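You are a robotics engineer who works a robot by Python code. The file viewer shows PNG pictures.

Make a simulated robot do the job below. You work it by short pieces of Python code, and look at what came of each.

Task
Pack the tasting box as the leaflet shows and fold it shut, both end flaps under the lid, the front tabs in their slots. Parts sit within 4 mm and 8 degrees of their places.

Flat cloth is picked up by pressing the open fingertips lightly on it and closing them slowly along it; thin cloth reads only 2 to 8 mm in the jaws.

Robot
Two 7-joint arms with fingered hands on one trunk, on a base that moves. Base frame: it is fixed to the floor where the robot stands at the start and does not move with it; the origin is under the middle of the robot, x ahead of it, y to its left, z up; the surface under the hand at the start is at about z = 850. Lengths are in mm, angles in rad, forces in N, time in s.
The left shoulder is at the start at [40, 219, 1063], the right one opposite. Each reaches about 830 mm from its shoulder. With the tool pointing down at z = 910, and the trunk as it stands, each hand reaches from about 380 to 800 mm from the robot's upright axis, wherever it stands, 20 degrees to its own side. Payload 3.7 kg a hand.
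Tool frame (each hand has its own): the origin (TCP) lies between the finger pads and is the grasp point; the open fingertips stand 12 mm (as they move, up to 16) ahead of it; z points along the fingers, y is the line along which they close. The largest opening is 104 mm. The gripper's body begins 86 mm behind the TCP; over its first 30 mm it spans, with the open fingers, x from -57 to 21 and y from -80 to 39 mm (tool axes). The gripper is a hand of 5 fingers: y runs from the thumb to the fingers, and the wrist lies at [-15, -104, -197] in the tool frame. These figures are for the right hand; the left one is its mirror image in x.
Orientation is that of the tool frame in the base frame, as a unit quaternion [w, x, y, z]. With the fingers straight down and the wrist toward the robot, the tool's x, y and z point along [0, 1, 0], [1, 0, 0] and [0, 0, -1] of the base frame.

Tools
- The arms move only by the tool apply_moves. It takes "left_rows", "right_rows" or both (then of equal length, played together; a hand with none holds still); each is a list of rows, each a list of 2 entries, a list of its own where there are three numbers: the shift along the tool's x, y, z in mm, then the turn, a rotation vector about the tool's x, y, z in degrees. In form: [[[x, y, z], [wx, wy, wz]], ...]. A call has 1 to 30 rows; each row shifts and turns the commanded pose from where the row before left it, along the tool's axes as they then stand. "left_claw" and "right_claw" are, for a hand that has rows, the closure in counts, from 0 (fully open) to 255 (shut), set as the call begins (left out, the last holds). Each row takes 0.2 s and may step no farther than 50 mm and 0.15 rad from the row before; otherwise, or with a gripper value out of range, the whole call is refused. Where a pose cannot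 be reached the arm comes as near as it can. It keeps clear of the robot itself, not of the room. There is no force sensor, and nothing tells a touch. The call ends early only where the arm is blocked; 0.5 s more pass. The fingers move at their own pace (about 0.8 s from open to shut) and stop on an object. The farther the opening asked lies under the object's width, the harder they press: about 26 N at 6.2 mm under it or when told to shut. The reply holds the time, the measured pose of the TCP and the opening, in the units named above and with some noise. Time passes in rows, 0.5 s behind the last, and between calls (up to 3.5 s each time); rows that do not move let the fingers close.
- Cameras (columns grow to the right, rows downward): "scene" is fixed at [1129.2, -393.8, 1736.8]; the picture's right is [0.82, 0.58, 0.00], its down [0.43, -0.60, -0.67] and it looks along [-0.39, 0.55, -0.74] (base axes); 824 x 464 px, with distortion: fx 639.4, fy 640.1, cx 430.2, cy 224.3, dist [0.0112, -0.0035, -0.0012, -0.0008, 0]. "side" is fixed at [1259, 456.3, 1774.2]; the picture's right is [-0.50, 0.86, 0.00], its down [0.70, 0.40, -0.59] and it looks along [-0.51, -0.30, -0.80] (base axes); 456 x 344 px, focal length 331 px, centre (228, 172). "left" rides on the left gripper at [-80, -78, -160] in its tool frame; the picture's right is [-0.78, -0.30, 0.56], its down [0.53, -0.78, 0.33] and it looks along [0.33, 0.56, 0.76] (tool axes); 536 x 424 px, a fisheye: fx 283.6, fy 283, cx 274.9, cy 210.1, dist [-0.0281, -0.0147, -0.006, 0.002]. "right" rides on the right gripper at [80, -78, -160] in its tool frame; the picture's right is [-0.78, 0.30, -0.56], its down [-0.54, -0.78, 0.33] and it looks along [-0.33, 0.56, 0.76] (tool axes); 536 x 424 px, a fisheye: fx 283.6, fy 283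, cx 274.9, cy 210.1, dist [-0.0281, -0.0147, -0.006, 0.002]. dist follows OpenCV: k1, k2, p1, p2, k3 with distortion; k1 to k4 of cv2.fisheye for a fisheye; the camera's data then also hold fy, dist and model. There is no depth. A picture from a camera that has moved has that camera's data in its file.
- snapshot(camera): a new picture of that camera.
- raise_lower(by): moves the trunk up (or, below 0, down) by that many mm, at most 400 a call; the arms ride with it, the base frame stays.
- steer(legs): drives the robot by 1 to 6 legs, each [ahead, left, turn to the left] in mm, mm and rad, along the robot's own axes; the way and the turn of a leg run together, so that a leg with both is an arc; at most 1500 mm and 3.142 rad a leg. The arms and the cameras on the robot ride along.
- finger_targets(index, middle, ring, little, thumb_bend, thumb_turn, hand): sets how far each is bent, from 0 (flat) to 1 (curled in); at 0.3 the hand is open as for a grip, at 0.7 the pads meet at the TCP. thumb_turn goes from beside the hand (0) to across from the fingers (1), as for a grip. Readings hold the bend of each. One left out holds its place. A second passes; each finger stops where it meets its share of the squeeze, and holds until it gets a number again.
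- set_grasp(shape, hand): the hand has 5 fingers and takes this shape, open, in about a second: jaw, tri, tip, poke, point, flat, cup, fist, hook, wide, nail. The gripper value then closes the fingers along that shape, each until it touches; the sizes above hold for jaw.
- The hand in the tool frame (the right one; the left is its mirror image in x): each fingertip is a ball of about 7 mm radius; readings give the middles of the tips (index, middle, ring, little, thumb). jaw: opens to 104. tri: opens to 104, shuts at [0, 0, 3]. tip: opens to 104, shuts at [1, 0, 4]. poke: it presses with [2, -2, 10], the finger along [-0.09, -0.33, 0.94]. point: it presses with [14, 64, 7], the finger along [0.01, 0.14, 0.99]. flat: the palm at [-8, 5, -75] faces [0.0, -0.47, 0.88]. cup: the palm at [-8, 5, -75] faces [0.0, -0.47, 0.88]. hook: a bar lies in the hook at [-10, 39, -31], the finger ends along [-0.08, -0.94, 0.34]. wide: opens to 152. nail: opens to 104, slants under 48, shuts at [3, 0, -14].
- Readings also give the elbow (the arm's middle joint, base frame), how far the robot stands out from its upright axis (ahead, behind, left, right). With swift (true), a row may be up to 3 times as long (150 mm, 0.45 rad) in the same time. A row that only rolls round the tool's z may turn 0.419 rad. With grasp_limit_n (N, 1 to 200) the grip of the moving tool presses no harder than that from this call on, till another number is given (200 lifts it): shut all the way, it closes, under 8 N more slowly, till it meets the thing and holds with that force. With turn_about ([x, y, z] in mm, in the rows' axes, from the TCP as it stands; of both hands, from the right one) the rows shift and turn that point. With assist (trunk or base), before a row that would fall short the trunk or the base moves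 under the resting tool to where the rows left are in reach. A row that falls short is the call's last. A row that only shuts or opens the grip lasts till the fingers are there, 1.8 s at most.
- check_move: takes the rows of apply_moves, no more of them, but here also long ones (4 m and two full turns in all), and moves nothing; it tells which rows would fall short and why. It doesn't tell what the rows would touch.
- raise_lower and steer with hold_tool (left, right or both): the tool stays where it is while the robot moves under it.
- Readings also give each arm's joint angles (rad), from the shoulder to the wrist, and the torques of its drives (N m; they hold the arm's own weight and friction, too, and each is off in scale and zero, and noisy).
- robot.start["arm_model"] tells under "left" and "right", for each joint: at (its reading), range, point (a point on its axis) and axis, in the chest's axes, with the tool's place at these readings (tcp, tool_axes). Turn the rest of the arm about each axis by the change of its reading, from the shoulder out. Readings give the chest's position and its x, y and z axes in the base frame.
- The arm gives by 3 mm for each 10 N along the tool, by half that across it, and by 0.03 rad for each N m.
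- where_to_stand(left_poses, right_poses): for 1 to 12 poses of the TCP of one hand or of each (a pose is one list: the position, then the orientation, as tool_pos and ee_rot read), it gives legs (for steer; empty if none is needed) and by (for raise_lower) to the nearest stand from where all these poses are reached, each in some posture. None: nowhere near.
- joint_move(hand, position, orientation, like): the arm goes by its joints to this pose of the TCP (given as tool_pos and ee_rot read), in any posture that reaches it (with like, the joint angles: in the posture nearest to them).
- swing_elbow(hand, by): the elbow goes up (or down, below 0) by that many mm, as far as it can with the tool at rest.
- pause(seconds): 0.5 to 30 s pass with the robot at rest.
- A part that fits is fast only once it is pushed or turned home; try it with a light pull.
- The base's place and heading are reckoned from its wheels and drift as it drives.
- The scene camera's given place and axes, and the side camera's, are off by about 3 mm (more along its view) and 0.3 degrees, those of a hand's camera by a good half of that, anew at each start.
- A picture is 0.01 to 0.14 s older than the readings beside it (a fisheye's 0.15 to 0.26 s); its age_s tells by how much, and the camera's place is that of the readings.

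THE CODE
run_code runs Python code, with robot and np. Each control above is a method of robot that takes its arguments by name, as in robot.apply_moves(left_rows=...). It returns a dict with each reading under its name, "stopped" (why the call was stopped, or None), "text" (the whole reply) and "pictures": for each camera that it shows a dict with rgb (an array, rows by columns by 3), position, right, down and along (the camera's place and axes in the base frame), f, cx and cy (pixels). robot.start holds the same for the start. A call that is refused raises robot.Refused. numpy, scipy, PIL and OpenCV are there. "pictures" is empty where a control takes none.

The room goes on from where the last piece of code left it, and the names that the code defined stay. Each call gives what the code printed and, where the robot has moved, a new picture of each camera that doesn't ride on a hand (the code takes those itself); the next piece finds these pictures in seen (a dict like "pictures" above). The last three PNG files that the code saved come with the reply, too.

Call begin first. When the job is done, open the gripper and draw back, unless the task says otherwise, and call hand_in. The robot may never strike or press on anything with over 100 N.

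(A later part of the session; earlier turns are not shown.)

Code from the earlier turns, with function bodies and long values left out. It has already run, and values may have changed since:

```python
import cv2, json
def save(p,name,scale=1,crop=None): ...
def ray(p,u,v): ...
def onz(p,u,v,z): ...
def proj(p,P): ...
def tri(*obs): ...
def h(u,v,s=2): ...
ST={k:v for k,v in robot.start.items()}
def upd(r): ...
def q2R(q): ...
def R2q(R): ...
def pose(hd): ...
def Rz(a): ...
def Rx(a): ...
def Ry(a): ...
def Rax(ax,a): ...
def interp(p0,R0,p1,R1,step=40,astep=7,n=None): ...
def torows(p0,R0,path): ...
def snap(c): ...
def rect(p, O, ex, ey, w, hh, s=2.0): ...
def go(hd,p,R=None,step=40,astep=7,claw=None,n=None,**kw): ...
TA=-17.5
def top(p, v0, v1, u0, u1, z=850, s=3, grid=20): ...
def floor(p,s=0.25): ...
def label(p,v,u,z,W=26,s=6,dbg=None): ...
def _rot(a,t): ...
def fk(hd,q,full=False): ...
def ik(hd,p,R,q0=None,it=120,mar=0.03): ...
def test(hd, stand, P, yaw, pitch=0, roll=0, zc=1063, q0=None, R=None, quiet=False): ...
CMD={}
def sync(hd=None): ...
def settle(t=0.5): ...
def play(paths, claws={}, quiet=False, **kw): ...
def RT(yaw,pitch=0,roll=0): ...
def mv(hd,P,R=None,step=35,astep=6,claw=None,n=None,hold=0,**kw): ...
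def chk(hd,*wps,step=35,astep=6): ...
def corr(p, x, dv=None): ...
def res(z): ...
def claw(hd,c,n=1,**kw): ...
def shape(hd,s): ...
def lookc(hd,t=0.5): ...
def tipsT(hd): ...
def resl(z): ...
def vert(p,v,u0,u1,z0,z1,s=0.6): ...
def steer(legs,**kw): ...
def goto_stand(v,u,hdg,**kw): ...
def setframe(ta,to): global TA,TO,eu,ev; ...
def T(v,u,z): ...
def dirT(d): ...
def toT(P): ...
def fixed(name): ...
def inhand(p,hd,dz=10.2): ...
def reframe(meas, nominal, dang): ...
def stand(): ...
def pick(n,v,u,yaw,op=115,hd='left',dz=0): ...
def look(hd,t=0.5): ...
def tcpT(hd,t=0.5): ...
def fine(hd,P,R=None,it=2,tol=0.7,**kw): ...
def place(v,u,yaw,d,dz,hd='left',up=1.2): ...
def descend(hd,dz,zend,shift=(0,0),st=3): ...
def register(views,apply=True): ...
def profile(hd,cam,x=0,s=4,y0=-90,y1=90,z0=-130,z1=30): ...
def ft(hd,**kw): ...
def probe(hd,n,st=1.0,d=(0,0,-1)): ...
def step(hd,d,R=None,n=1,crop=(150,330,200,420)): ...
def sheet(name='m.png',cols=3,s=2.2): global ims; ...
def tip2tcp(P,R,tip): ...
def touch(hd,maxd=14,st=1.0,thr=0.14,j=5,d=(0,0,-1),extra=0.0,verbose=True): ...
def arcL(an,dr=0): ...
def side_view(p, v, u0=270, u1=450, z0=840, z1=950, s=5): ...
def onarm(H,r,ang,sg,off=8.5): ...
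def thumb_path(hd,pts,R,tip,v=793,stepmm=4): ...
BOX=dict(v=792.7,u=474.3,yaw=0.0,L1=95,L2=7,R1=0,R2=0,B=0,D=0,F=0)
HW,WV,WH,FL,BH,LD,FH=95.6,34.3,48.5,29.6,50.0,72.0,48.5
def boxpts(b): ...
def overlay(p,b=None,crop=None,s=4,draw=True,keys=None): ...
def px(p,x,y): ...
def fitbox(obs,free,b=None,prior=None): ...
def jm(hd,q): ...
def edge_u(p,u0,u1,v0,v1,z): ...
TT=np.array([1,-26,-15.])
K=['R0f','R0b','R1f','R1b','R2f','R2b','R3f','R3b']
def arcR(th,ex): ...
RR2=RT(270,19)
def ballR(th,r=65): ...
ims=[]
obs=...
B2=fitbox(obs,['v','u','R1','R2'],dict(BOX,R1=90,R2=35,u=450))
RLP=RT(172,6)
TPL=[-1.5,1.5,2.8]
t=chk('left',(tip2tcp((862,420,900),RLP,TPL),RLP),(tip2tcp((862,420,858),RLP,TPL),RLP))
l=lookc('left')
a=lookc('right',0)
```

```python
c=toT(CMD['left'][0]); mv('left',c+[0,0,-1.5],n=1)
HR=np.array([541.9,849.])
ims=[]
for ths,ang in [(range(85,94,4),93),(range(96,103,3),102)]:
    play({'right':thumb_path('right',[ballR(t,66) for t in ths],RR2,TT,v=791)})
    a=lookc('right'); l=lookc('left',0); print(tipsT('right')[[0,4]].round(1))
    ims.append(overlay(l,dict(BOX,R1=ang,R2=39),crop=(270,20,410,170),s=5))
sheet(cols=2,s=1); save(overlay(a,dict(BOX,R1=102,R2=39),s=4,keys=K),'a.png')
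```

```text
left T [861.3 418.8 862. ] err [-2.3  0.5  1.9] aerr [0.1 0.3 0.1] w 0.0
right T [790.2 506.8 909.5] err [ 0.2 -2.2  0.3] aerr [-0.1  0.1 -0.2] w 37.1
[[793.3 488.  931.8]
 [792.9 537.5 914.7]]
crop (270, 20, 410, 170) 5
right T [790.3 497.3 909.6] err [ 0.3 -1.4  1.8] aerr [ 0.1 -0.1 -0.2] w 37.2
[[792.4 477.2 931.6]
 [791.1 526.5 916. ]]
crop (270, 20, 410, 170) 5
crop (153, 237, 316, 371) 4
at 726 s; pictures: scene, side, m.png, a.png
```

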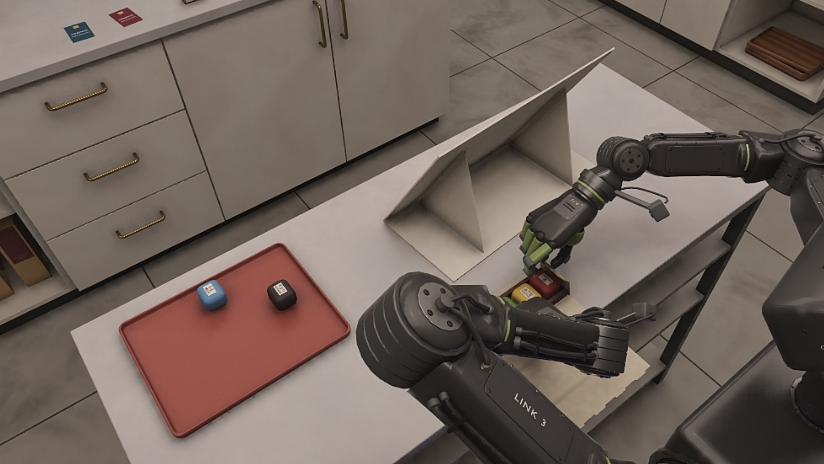

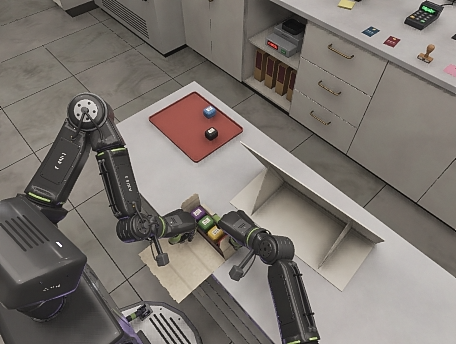

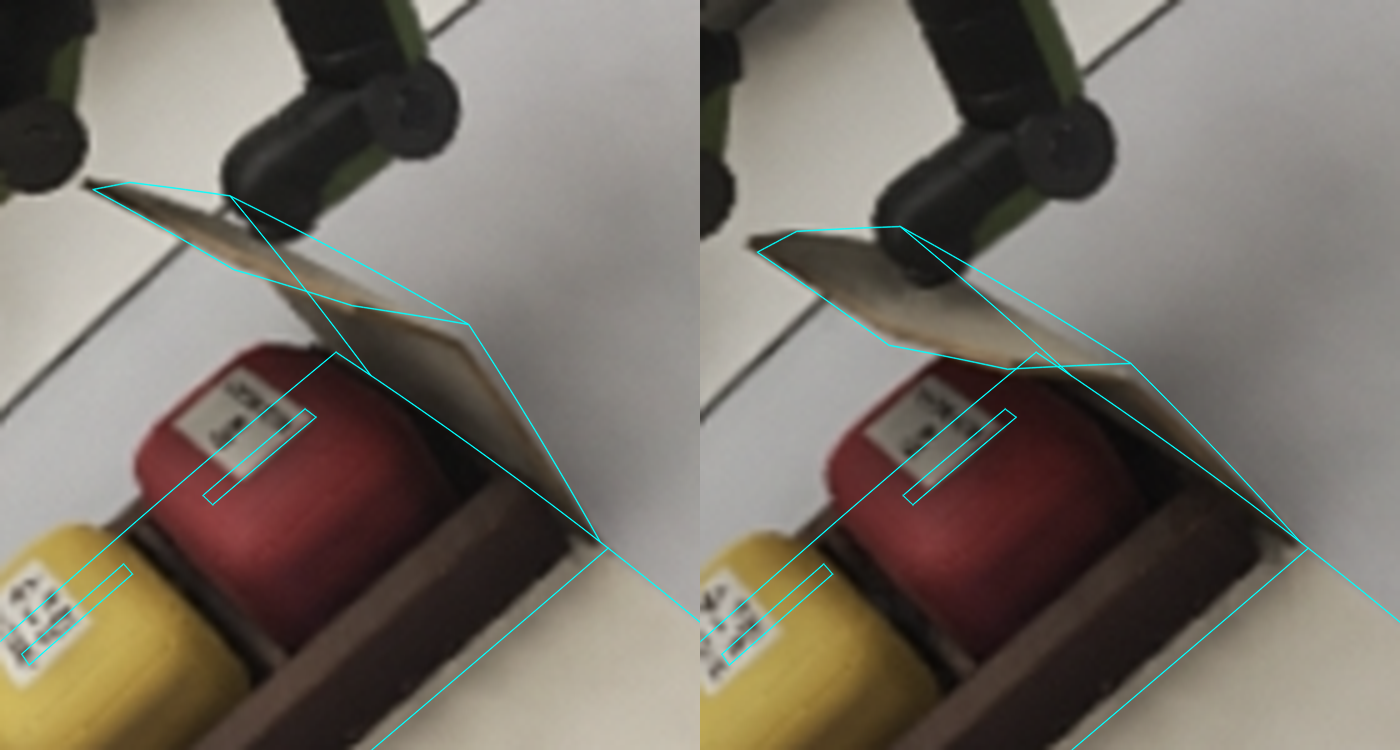

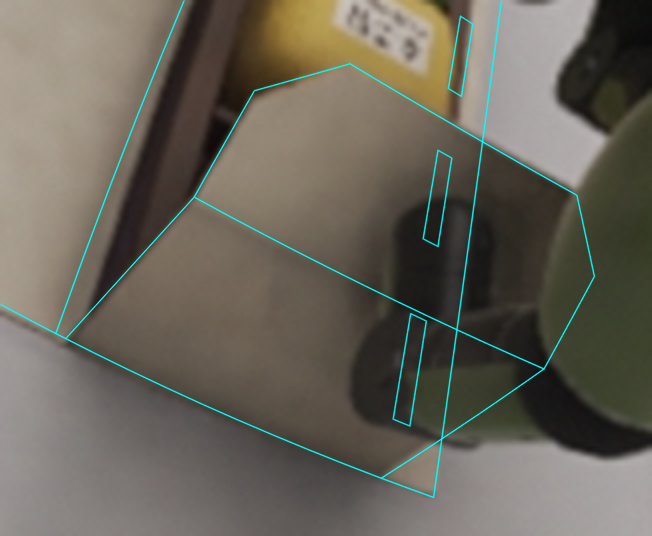

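```python
ims=[]
play({'right':thumb_path('right',[ballR(t,66) for t in (104,106,107.5)],RR2,TT,v=791)})
a=lookc('right'); l=lookc('left',0); print(tipsT('right')[[0,4]].round(1))
ims.append(overlay(l,dict(BOX,R1=108,R2=39),crop=(270,20,410,170),s=5))
play({'right':thumb_path('right',[ballR(t,66.5) for t in range(103,66,-5)]+[(580,915),(590,935)],RR2,TT,v=791,stepmm=6)})
a=lookc('right'); l=lookc('left',0); print(tipsT('right')[[0,4]].round(1))
ims.append(overlay(l,dict(BOX,R1=85,R2=30),crop=(270,20,410,170),s=5))
sheet(cols=2,s=1); save(overlay(a,dict(BOX,R1=85,R2=30),s=4,keys=K),'a.png')
```

```text
right T [791.5 490.1 908.1] err [ 1.5 -2.5  1.9] aerr [ 0.1 -0.2 -0.2] w 37.2
[[793.3 470.1 930.5]
 [793.1 520.  915. ]]
crop (270, 20, 410, 170) 5
right T [788.6 559.2 929.4] err [-1.4 -1.3  0.1] aerr [-0.2 -0.  -0.2] w 37.2
[[790.4 539.1 951.8]
 [790.7 588.8 935.1]]
crop (270, 20, 410, 170) 5
crop (166, 205, 305, 316) 4
at 732 s; pictures: scene, side, m.png, a.png
```

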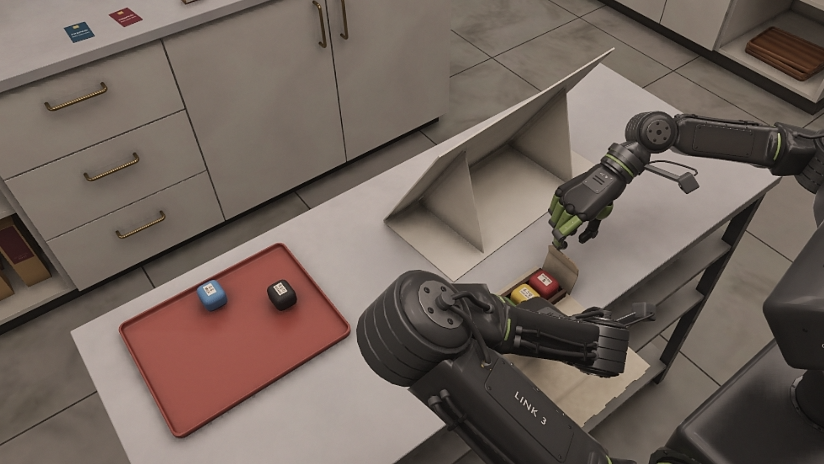

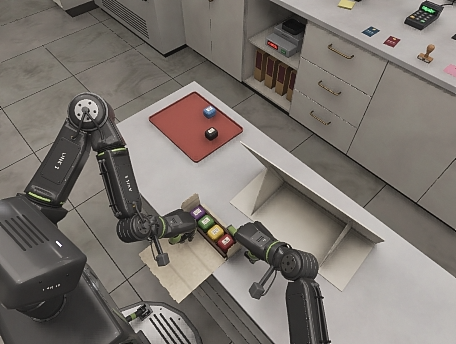

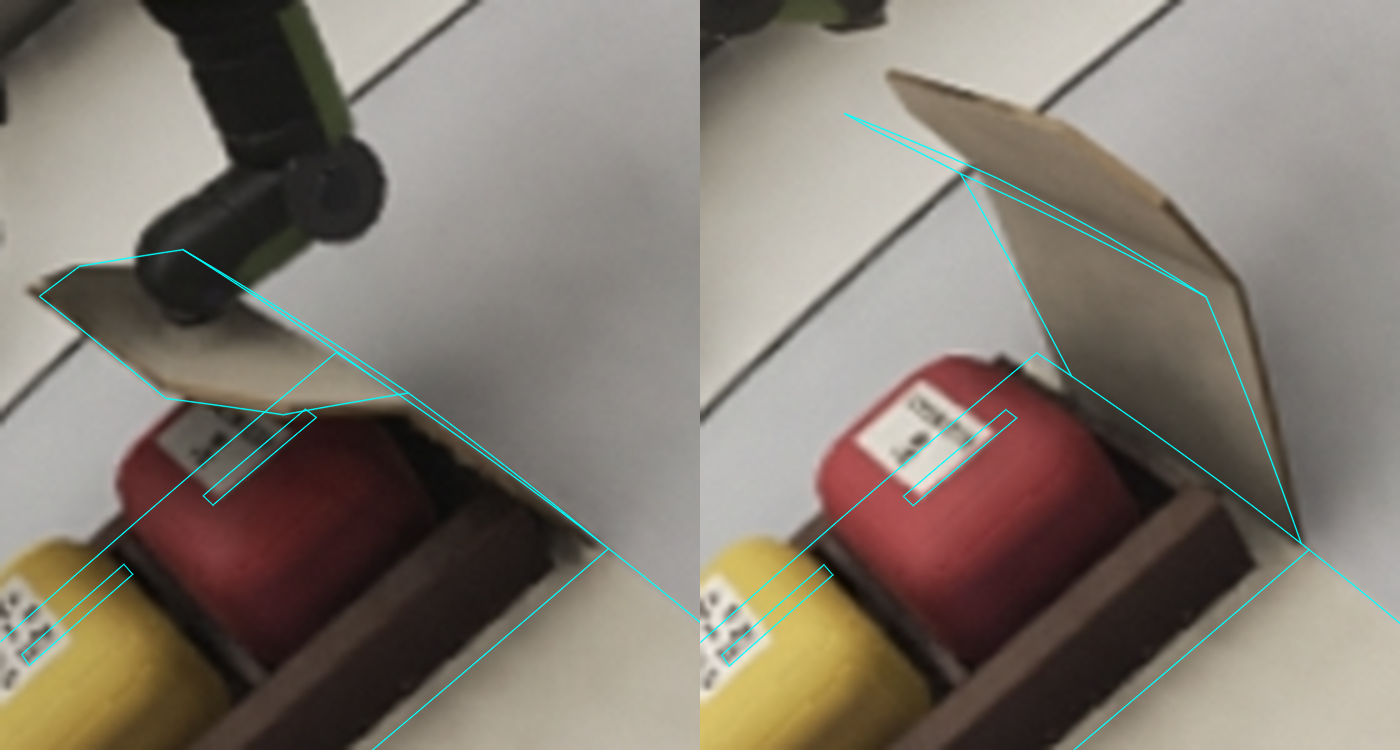

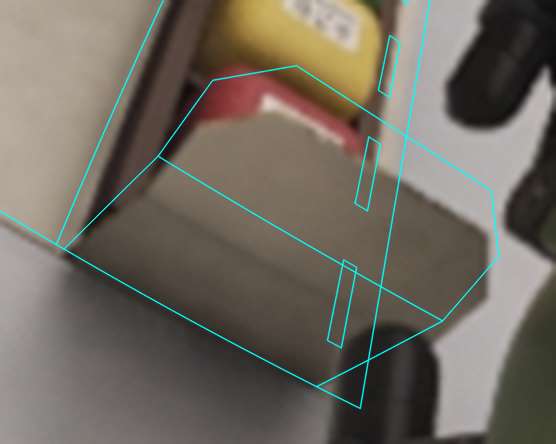

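```python
l['crop']=((270,20,410,170),5)
obs=[(l,'R0b',1303-700,545),(l,'R1b',1241-700,286),(l,'R2b',1163-700,201),(l,'R3b',1052-700,118),(l,'R3f',889-700,72),(a,'R0b',66,254),(a,'R1b',147,194),(a,'R2b',196,122),(a,'R3b',277,108),(a,'R3f',486,234),(a,'R2f',487,296)]
B2=fitbox(obs,['v','u','yaw','R1','R2'],dict(BOX,R1=80,R2=25))
print(WH,FL,HW,WV,BH,LD,FH)
```

```text
{'v': 790.8, 'u': 444.7, 'yaw': -0.1, 'L1': 85.5, 'L2': 2, 'R1': 75.9, 'R2': 31.2, 'B': 0, 'D': 0, 'F': 0} res [-0.8 -0.4  1.1 -2.8  0.1 -1.2  1.5  1.9  1.4 -0.2 -0.4 -1.4 -0.6 -1.5  0.7 -1.   2.1 -0.3  0.6 -0.6  1.9 -0.6]
48.5 29.6 95.6 34.3 50.0 72.0 48.5
at 732 s; pictures: none, as the robot has not moved
```

```python
BOX.update(B2)
mv('right',tip2tcp((791,610,960),RR2,TT),RR2)
shape('right','poke'); claw('right',255,n=3); print(np.array(ST['right_fingertips']))
RRP=RT(270,24); TP=np.array([1.5,1.0,2.8])
def ballpos(side,a1,a2,s,off=8.0,b=None):
    b=b or BOX; sg=1 if side=='R' else -1
    H=np.array([b['u']+sg*HW,851.]); a1r,a2r=np.radians(a1),np.radians(a1+a2)
    if s<=0:  # on the wall, -s under its top
        return H+(WH+s)*np.array([sg*np.cos(a1r),np.sin(a1r)])+off*np.array([sg*np.sin(a1r),-np.cos(a1r)])
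    return H+WH*np.array([sg*np.cos(a1r),np.sin(a1r)])+s*np.array([sg*np.cos(a2r),np.sin(a2r)])+off*np.array([sg*np.sin(a2r),-np.cos(a2r)])
for a1 in (76,90,108): print(a1,ballpos('R',a1,35,8).round(1))
for P in [(791,580,910),(791,520,908)]:
    c=tip2tcp(P,RRP,TP); test('right',stand(),tuple(c.round()),0,R=Rz(-TA)@RRP,q0=np.array(ST['right_joint angles']))
mv('right',tip2tcp((791,590,930),RRP,TP),RRP,step=20); mv('right',tip2tcp((791,568,908),RRP,TP),RRP,step=10)
a=lookc('right'); l=lookc('left',0); print(tipsT('right')[0].round(1),toT(a['tcp']+a['R']@TP).round(1))
save(np.hstack([l['rgb'],a['rgb']]),'a.png',1.5)
```

```text
right T [788.9 580.  954.6] err [-1.1 -0.5  0.3] aerr [-0.2 -0.  -0.2] w 37.2
[[  1.8  -0.3   3. ]
 [ -8.3  -4.2 -47.1]
 [-25.4  -6.3 -55.9]
 [-38.4  -8.3 -61.4]
 [  5.6  -3.7 -41. ]]
76 [556.6 908.4]
90 [542.3 910.6]
108 [523.7 908.3]
right (np.float64(790.0), np.float64(582.0), np.float64(912.0)) 0 0 OK  0.0 0.0 [ 1.2   1.   -1.13  1.79  2.25 -1.05 -1.01] margin 0.61 5
right (np.float64(790.0), np.float64(522.0), np.float64(910.0)) 0 0 OK  0.0 0.0 [ 1.24  0.88 -1.19  1.82  2.15 -0.94 -0.87] margin 0.69 4
right T [789.9 592.2 932.7] err [0.4 0.1 0.5] aerr [ 0.  -0.1 -0.2] w 0.0
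right T [789.5 567.7 910.8] err [-0.  -2.3  0.6] aerr [-0.  -0.2 -0.2] w 0.0
[791.5 566.9 908.1] [790.2 566.9 910. ]
at 738 s; pictures: scene, side, a.png
```

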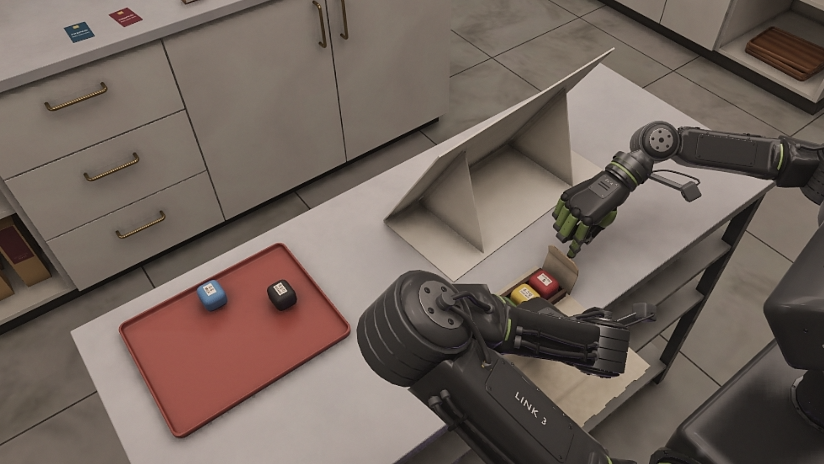

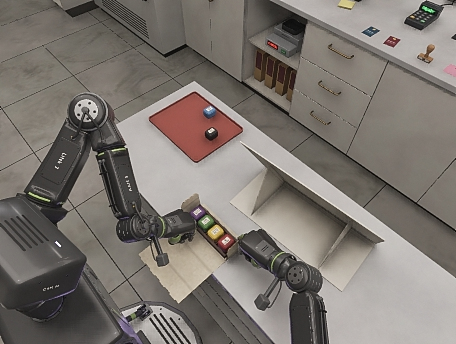

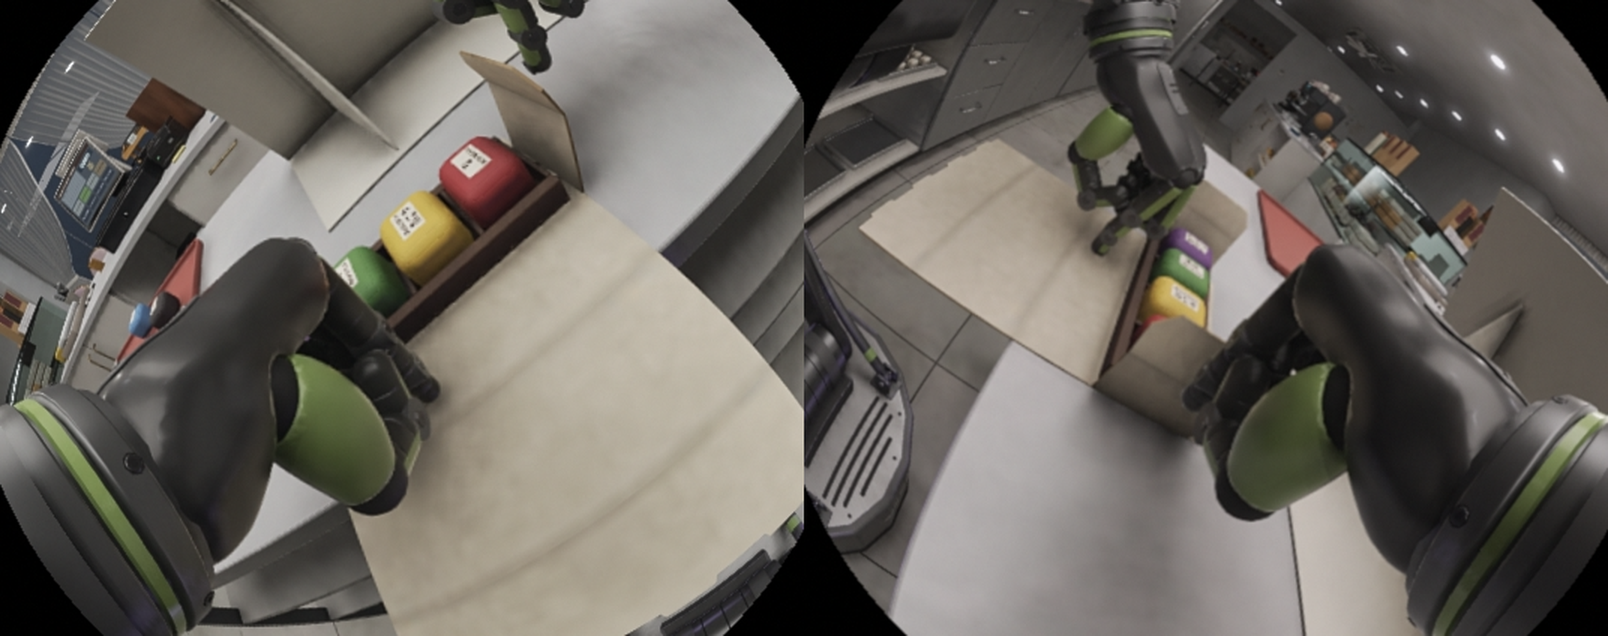

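```python
OFFR=np.array([1.5,-1.0])
def tip_path(hd,pts,R,tip,v=791,stepmm=4,off=None):
    off=(OFFR if hd=='right' else OFFL) if off is None else off
    return thumb_path(hd,[np.array(p)+off for p in pts],R,tip,v=v,stepmm=stepmm)
CR=(270,20,410,170); ims=[]
play({'right':tip_path('right',[ballpos('R',t,35,8) for t in (76,82,88,94,100,104,108)],RRP,TP)})
l=lookc('left'); ims.append(overlay(l,dict(BOX,R1=108,R2=35),crop=CR,s=5)); print(tipsT('right')[0].round(1))
settle(5)
play({'right':tip_path('right',[ballpos('R',t,35,8) for t in (102,94,86,78)]+[(566,910)],RRP,TP,stepmm=6)})
l=lookc('left'); ims.append(overlay(l,dict(BOX,R1=80,R2=31),crop=CR,s=5))
sheet(cols=2,s=1)
```

```text
right T [789.4 525.3 911.8] err [-0.1 -2.   2.3] aerr [-0.1 -0.1 -0.2] w 0.0
crop (270, 20, 410, 170) 5
[791.8 522.5 909.5]
right T [788.  567.8 912.1] err [-1.5 -1.8  0.9] aerr [ 0.1 -0.1 -0.3] w 0.0
crop (270, 20, 410, 170) 5
at 750 s; pictures: scene, side, m.png
```

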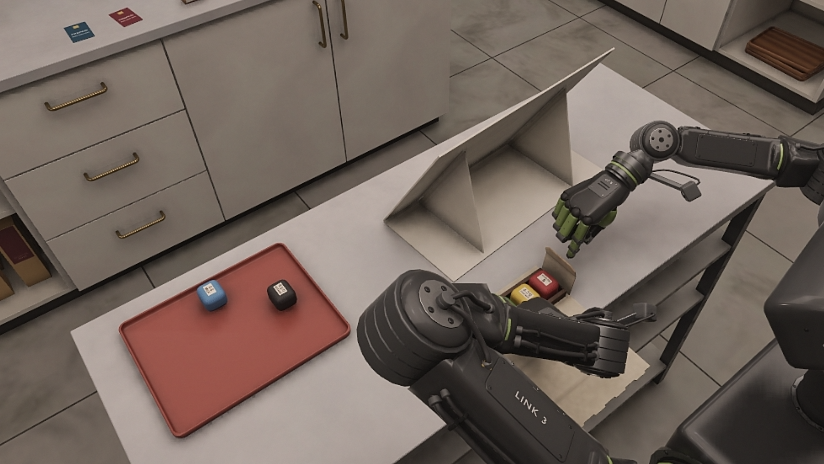

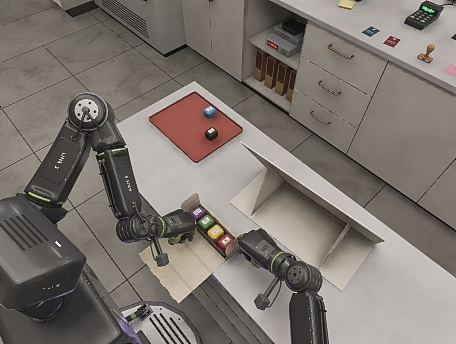

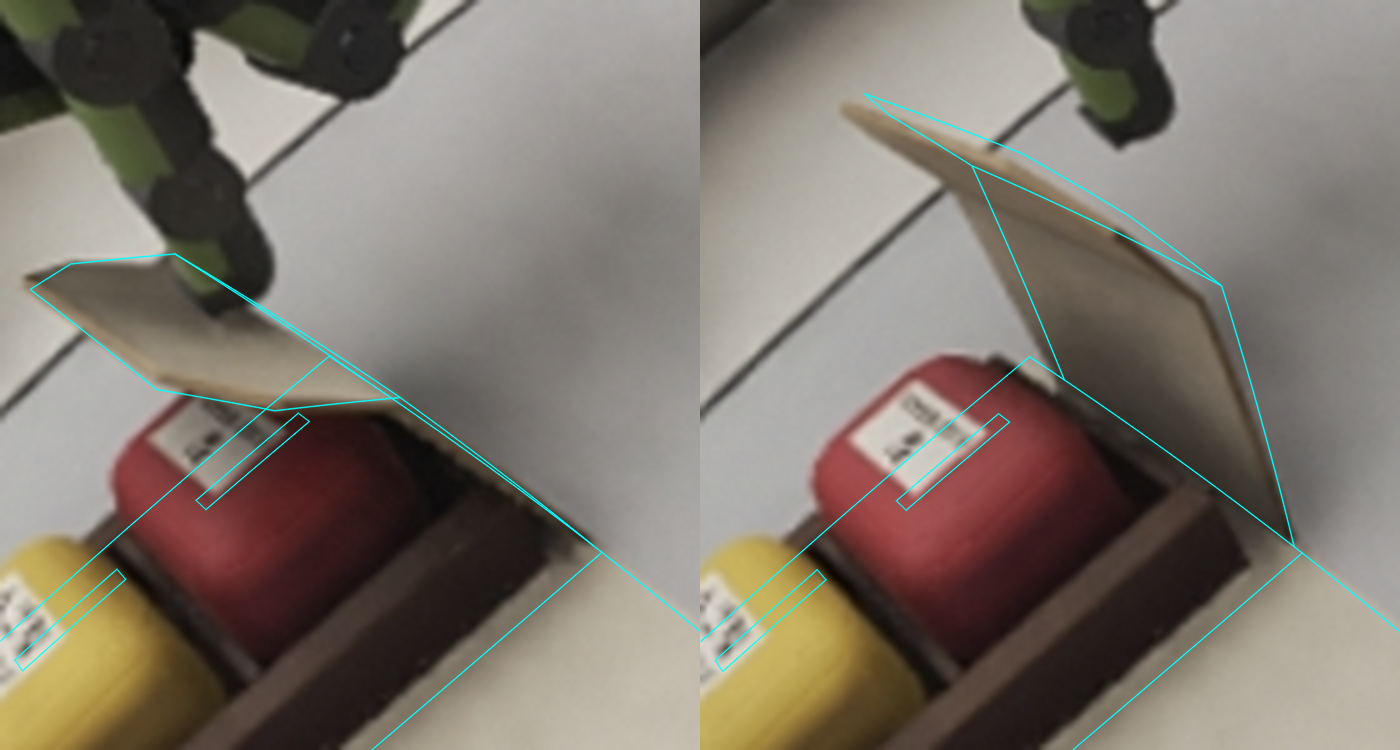

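```python
a=lookc('right',0)
obs=[(l,'R0b',1295-700,546),(l,'R1b',1201-700,302),(l,'R2b',1118-700,236),(l,'R3b',1003-700,160),(l,'R3f',840-700,106)]
B2=fitbox(obs,['u','R1','R2'],dict(BOX,R1=83,R2=31)); BOX.update(B2)
P_=boxpts(BOX); print(P_['R3b'],P_['R3f'])
RRP=RT(270,42)
for P in [(791,560,950),(791,533,935),(791,515,897)]:
    c=tip2tcp(P,RRP,TP); test('right',stand(),tuple(c.round()),0,R=Rz(-TA)@RRP,q0=np.array(ST['right_joint angles']))
mv('right',tip2tcp((791,572,945),RT(270,30),TP),RT(270,30),step=15)
ut=(P_['R3b'][1]+P_['R3f'][1])/2; zt=P_['R3b'][2]
t=chk('right',(tip2tcp((791,ut,zt+20),RRP,TP),RRP))
if 'every row' in t:
    mv('right',tip2tcp((791,ut+1,zt+20),RRP,TP),RRP,step=15,astep=4); mv('right',tip2tcp((791,ut+1,zt+10),RRP,TP),RRP,step=5)
a=lookc('right'); l=lookc('left',0); print(tipsT('right')[0].round(1),toT(a['tcp']+a['R']@TP).round(1))
def mark(im,p,P,col=(255,0,255),r=0):
    crop,s=p['crop']; q=(proj(p,T(*P))+0.5-np.array(crop[:2]))*s-0.5; q=np.ravel(q)
    rr=3 if not r else int(r*283*s/np.linalg.norm(T(*P)-np.array(p['position'])))
    cv2.circle(im,(int(q[0]),int(q[1])),rr,col,1,cv2.LINE_AA); return im
i1=mark(overlay(l,BOX,crop=(270,0,410,150),s=5),l,tipsT('right')[0],r=7); i2=mark(overlay(a,BOX,crop=(180,190,330,340),s=5),a,tipsT('right')[0],r=7)
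save(np.hstack([i1,i2]),'a.png')
```

```text
{'v': 790.8, 'u': 444.7, 'yaw': -0.1, 'L1': 85.5, 'L2': 2, 'R1': 84.2, 'R2': 26.4, 'B': 0, 'D': 0, 'F': 0} res [-0.3  0.1  0.  -0.9 -1.8 -1.5 -0.4  1.   1.2 -0.5]
[814.26 534.75 926.96] [767.66 534.83 926.96]
right (np.float64(790.0), np.float64(563.0), np.float64(951.0)) 0 0 OK  0.0 0.0 [ 0.93  0.95 -0.82  1.77  2.42 -1.02 -1.13] margin 0.44 5
right (np.float64(790.0), np.float64(536.0), np.float64(936.0)) 0 0 OK  0.0 0.0 [ 0.92  0.9  -0.86  1.79  2.36 -0.96 -1.12] margin 0.5 5
right (np.float64(790.0), np.float64(518.0), np.float64(898.0)) 0 0 OK  0.0 0.0 [ 0.86  0.85 -0.89  1.77  2.32 -0.92 -1.18] margin 0.54 5
right T [790.6 571.3 948.7] err [ 1.1 -3.   1.8] aerr [-0.1  0.  -0.1] w 0.0
every row is in reach
right T [787.6 537.5 951. ] err [-1.9 -0.9  2.6] aerr [-0.  -0.4 -0. ] w 0.0
right T [789.5 538.3 939.9] err [ 0.  -0.1  1.5] aerr [-0.2 -0.  -0.2] w 0.0
[792.1 535.1 938.5] [791.5 534.8 939.5]
crop (270, 0, 410, 150) 5
crop (180, 190, 330, 340) 5
at 753 s; pictures: scene, side, a.png
```

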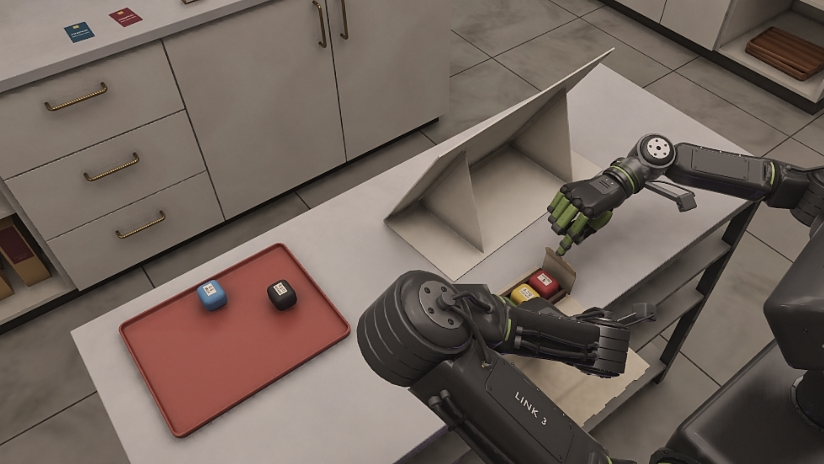

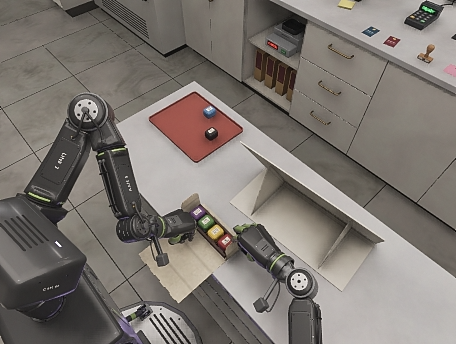

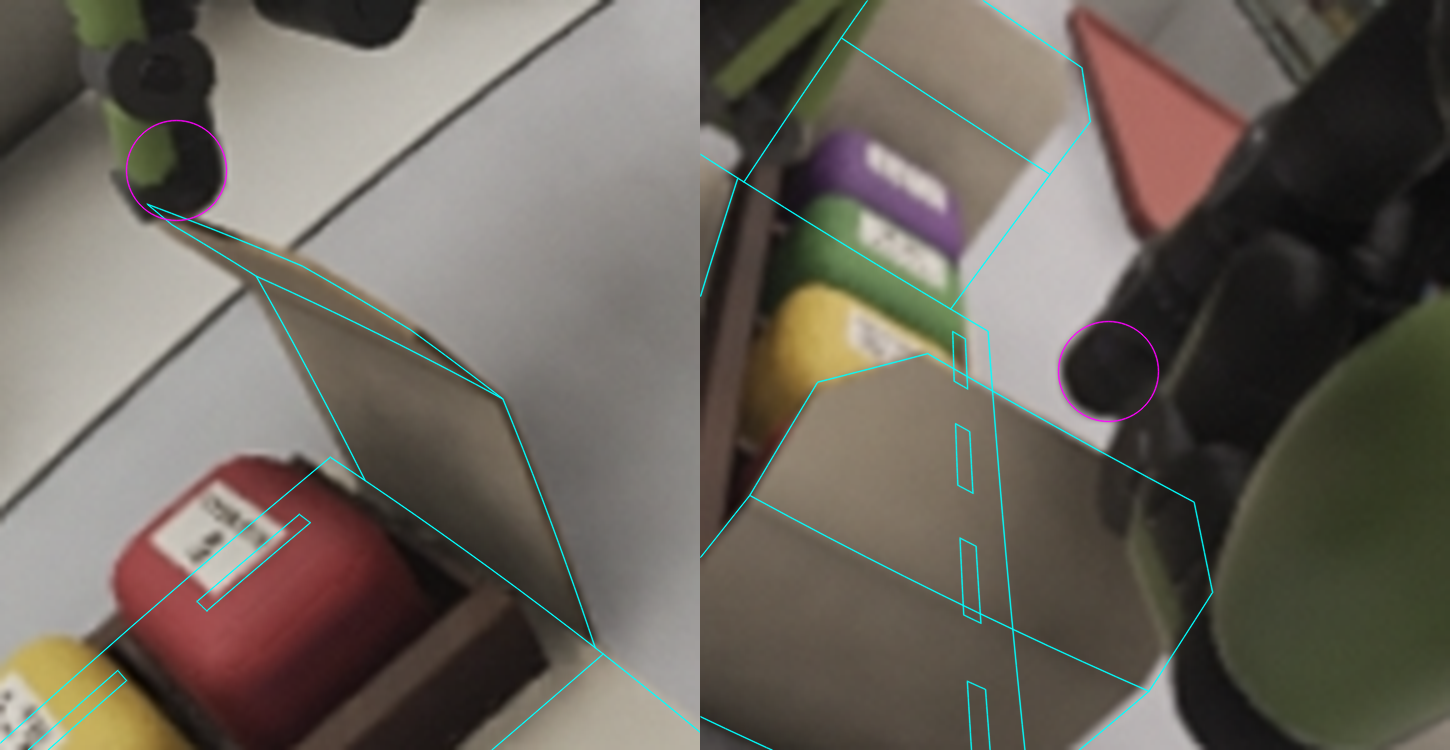

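```python
def edgeball(side,a1,phi,n=90,b=None):
    b=b or BOX; sg=1 if side=='R' else -1; H=np.array([b['u']+sg*HW,851.]); e=lambda t:np.array([sg*np.cos(np.radians(t)),np.sin(np.radians(t))])
    if phi-90<=n: return H+WH*e(a1)+FL*e(phi)+7*e(n)
    return H+WH*e(a1)+(FL-7*np.radians(phi-90-n))*e(phi)+7.5*e(phi-90)
OFFR=np.array([1.0,-2.0]); ims=[]
A1=lambda ph:np.interp(ph,[110,125,170,200],[84,88,90,87])
for phs in [(111,114,118,122,126),(131,136,141,146,151),(156,162,168,174,180)]:
    play({'right':tip_path('right',[edgeball('R',A1(p),p) for p in phs],RRP,TP)},quiet=True)
    l=lookc('left'); p=phs[-1]; print(p,edgeball('R',A1(p),p).round(1),tipsT('right')[0].round(1))
    ims.append(overlay(l,dict(BOX,R1=A1(p),R2=p-A1(p)),crop=(280,10,400,150),s=4.5))
sheet(cols=3,s=1)
```

```text
126 [524.6 930.4] [791.  523.7 931. ]
crop (280, 10, 400, 150) 4.5
151 [515.1 920.8] [792.5 514.5 921. ]
crop (280, 10, 400, 150) 4.5
180 [511.5 906.5] [791.6 509.8 906.6]
crop (280, 10, 400, 150) 4.5
at 759 s; pictures: scene, side, m.png
```

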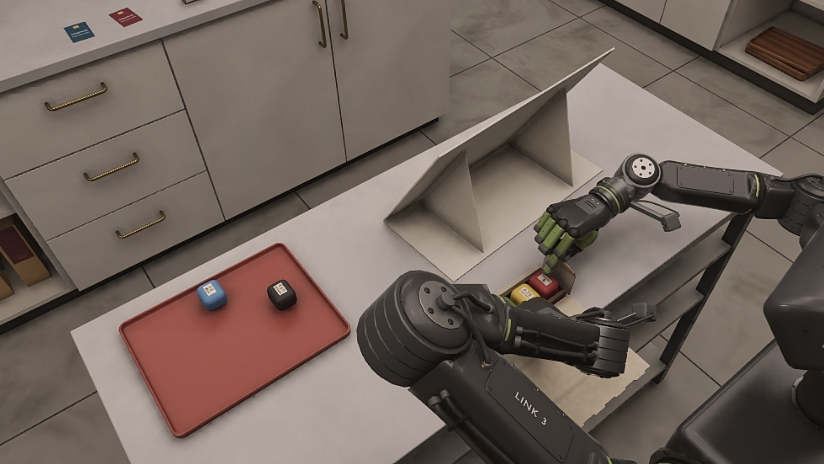

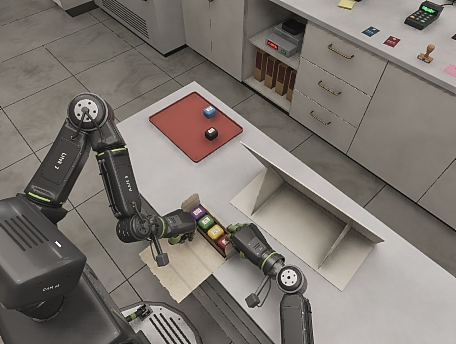

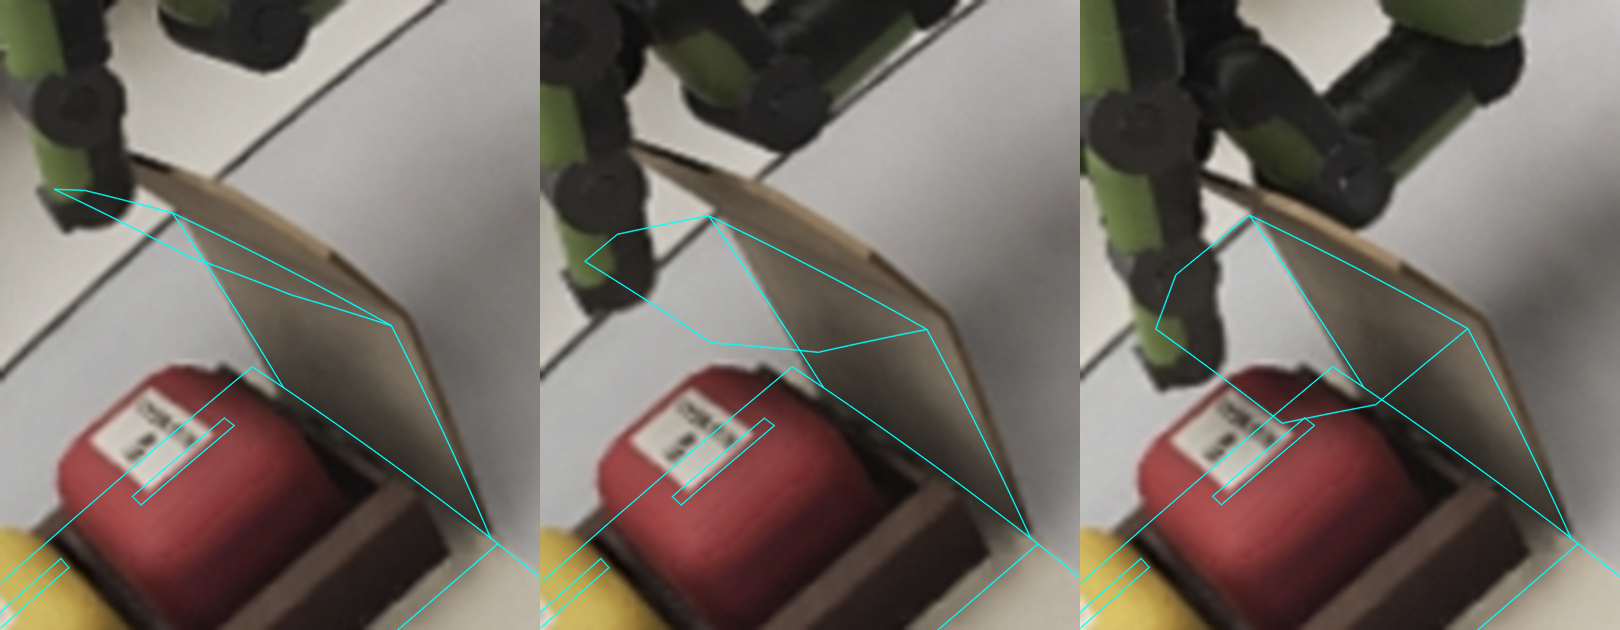

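```python
play({'right':tip_path('right',[edgeball('R',A1(p),p) for p in (170,160,150,140,130)]+[(526,938),(536,940)],RRP,TP,stepmm=6)},quiet=True)
ims=[]
for P in [(536,935),(535.8,933),(535.3,931.5)]:
    play({'right':tip_path('right',[P],RRP,TP)},quiet=True)
    l=lookc('left'); print(P,tipsT('right')[0].round(1),np.array(ST['right_joint torques'])[[0,1,3,4,5,6]])
    ims.append(overlay(l,BOX,crop=(280,0,400,140),s=4.5))
sheet(cols=3,s=1)
a=lookc('right',0); save(overlay(a,BOX,crop=(180,190,330,340),s=5),'a.png')
```

```text
(536, 935) [792.5 534.9 934.1] [11.04  1.12  4.53  1.16  0.5   0.25]
crop (280, 0, 400, 140) 4.5
(535.8, 933) [790.7 535.  932.8] [10.49  0.91  4.1   0.89  0.39  0.22]
crop (280, 0, 400, 140) 4.5
(535.3, 931.5) [792.1 533.7 933.1] [10.71  0.55  4.08  0.89  0.44  0.3 ]
crop (280, 0, 400, 140) 4.5
crop (180, 190, 330, 340) 5
at 765 s; pictures: scene, side, m.png, a.png
```

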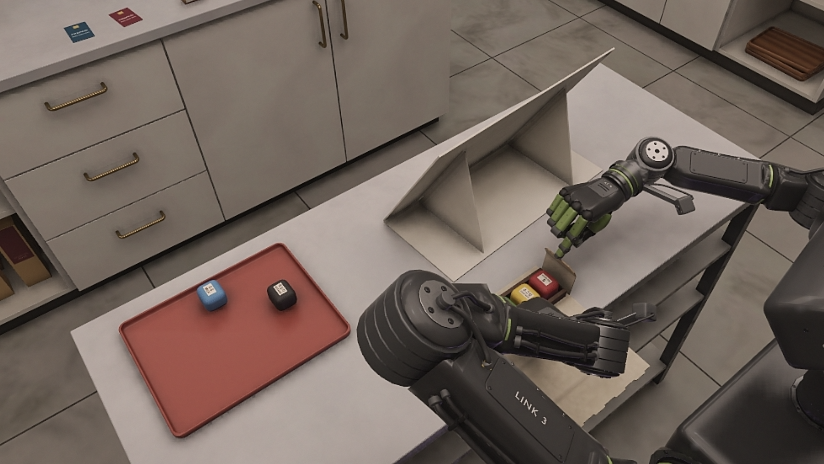

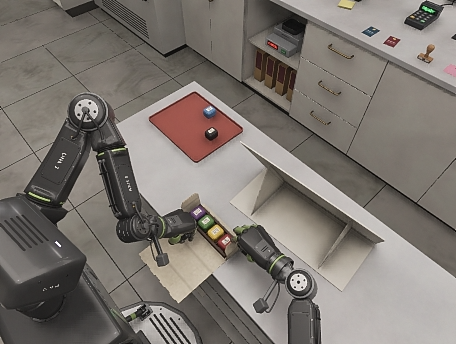

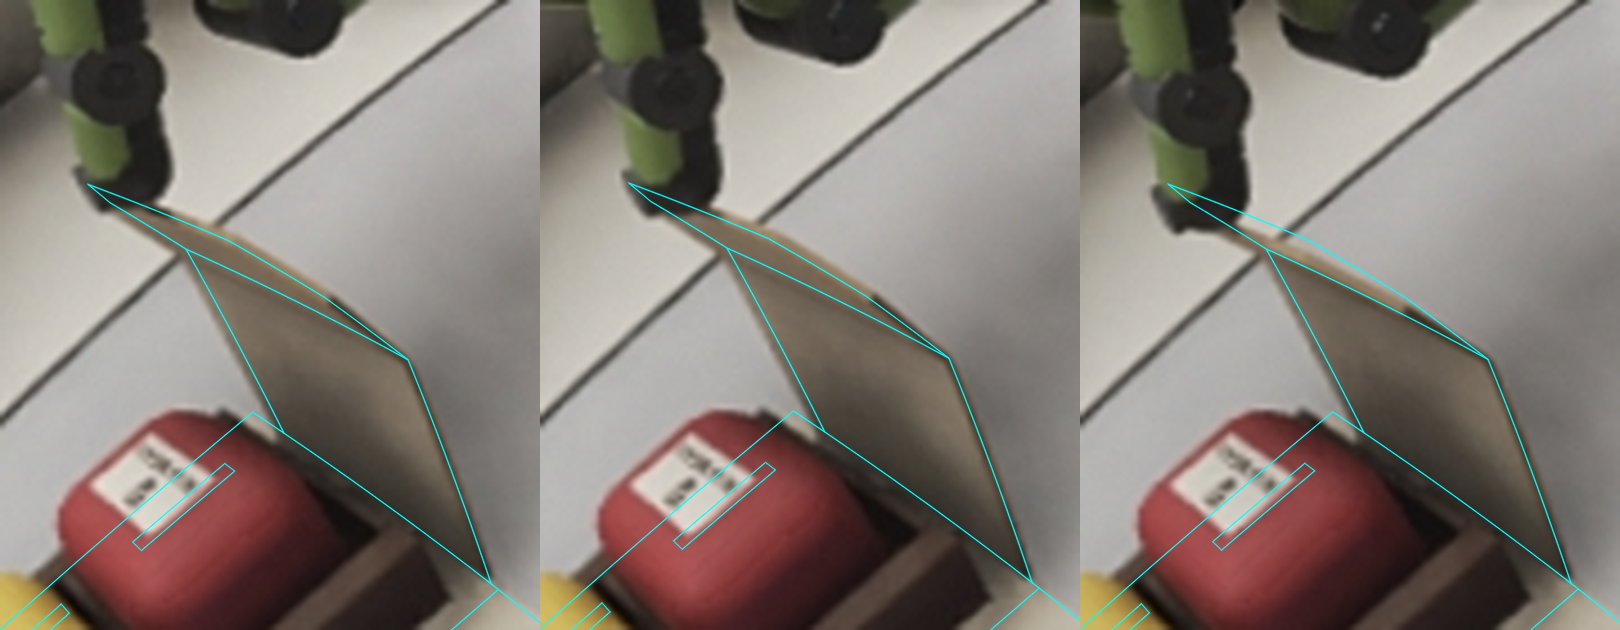

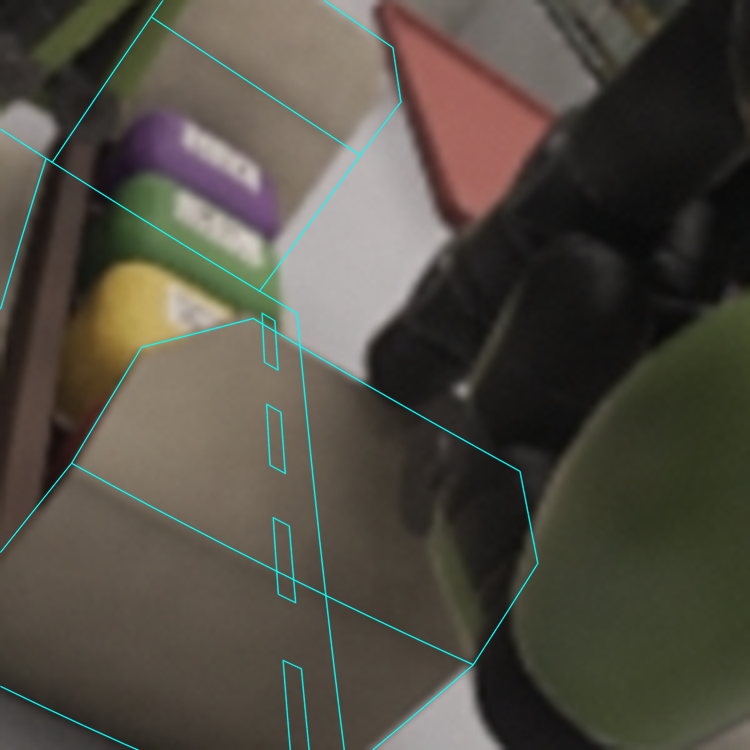

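```python
def edgeball(side,a1,phi,n=90,b=None,r=6.0):
    b=b or BOX; sg=1 if side=='R' else -1; H=np.array([b['u']+sg*HW,851.]); e=lambda t:np.array([sg*np.cos(np.radians(t)),np.sin(np.radians(t))])
    if phi-90<=n: return H+WH*e(a1)+FL*e(phi)+r*e(n)
    return H+WH*e(a1)+(FL-r*np.radians(phi-90-n))*e(phi)+(r+.5)*e(phi-90)
A1=lambda ph:np.interp(ph,[116,125,140,170,200],[82,80,84,88,87]); ims=[]
for phs in [(120,123,127),(131,136,141)]:
    play({'right':tip_path('right',[edgeball('R',A1(p),p) for p in phs],RRP,TP,stepmm=2)},quiet=True)
    l=lookc('left'); p=phs[-1]; print(p,edgeball('R',A1(p),p).round(1),tipsT('right')[0].round(1))
    ims.append(overlay(l,dict(BOX,R1=A1(p),R2=p-A1(p)),crop=(280,10,400,150),s=4.5))
sheet(cols=2,s=1)
```

```text
127 [530.5 928.5] [790.9 531.  928.4]
crop (280, 10, 400, 150) 4.5
141 [522.3 923.9] [791.4 520.7 924.1]
crop (280, 10, 400, 150) 4.5
at 769 s; pictures: scene, side, m.png
```

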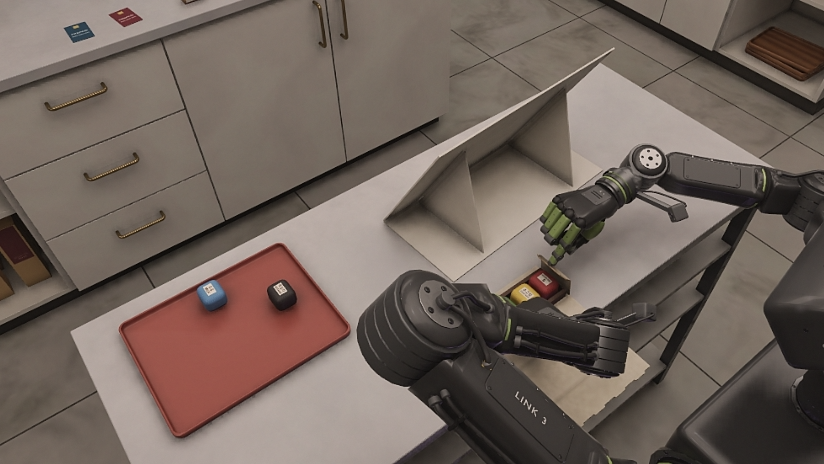

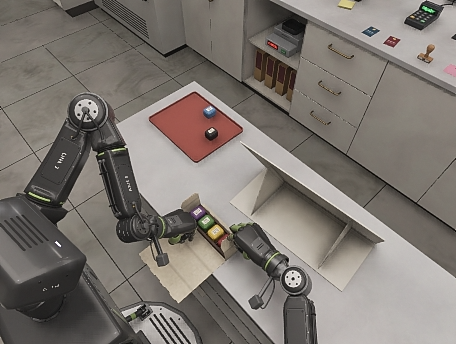

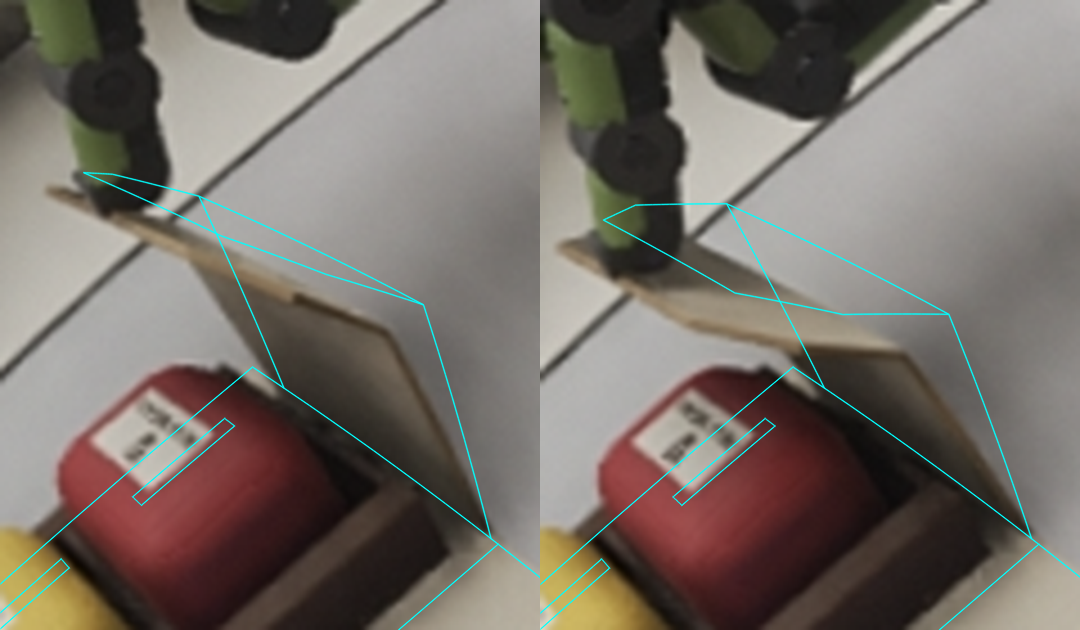

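```python
obs=[(l,'R0b',1030-540,538),(l,'R1b',908-540,354),(l,'R2b',795-540,350),(l,'R3b',692-540,324),(l,'R3f',559-540,247)]
B2=fitbox(obs,['R1','R2'],dict(BOX,R1=95,R2=45))
e_=lambda t:np.array([np.cos(np.radians(t)),np.sin(np.radians(t))])
H=np.array([BOX['u']+HW,851.]); ball=np.array([521.3,924.]); C=H+WH*e_(B2['R1']); ph0=B2['R1']+B2['R2']; s0=(ball-C)@e_(ph0); o0=(ball-C)@e_(ph0-90); print(ph0,s0,o0)
def faceball(a1,ph): return H+WH*e_(a1)+(s0-6*np.radians(ph-ph0))*e_(ph)+np.interp(ph,[ph0,190],[o0,7.2])*e_(ph-90)
A1=lambda ph:np.interp(ph,[ph0,170,200],[B2['R1'],92,88]); ims=[]
for phs in [np.linspace(ph0+4,165,5),np.linspace(169,185,5)]:
    play({'right':tip_path('right',[faceball(A1(p),p) for p in phs],RRP,TP,stepmm=3)},quiet=True)
    l=lookc('left'); p=phs[-1]; print(p,faceball(A1(p),p).round(1),tipsT('right')[0].round(1))
    ims.append(overlay(l,dict(BOX,R1=A1(p),R2=p-A1(p)),crop=(280,10,400,150),s=5))
sheet(cols=2,s=1)
```

```text
{'v': 790.8, 'u': 444.7, 'yaw': -0.1, 'L1': 85.5, 'L2': 2, 'R1': 94.9, 'R2': 44.2, 'B': 0, 'D': 0, 'F': 0} res [ 0.2  0.  -0.8 -1.  -0.  -0.3 -1.1  0.2  0.9 -0.1]
139.10000000000002 27.387130844502536 8.924720300161843
165.0 [516.5 913.6] [795.5 518.1 911.8]
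crop (280, 10, 400, 150) 5
185.0 [517.2 904.9] [791.9 515.  906.7]
crop (280, 10, 400, 150) 5
at 773 s; pictures: scene, side, m.png
```

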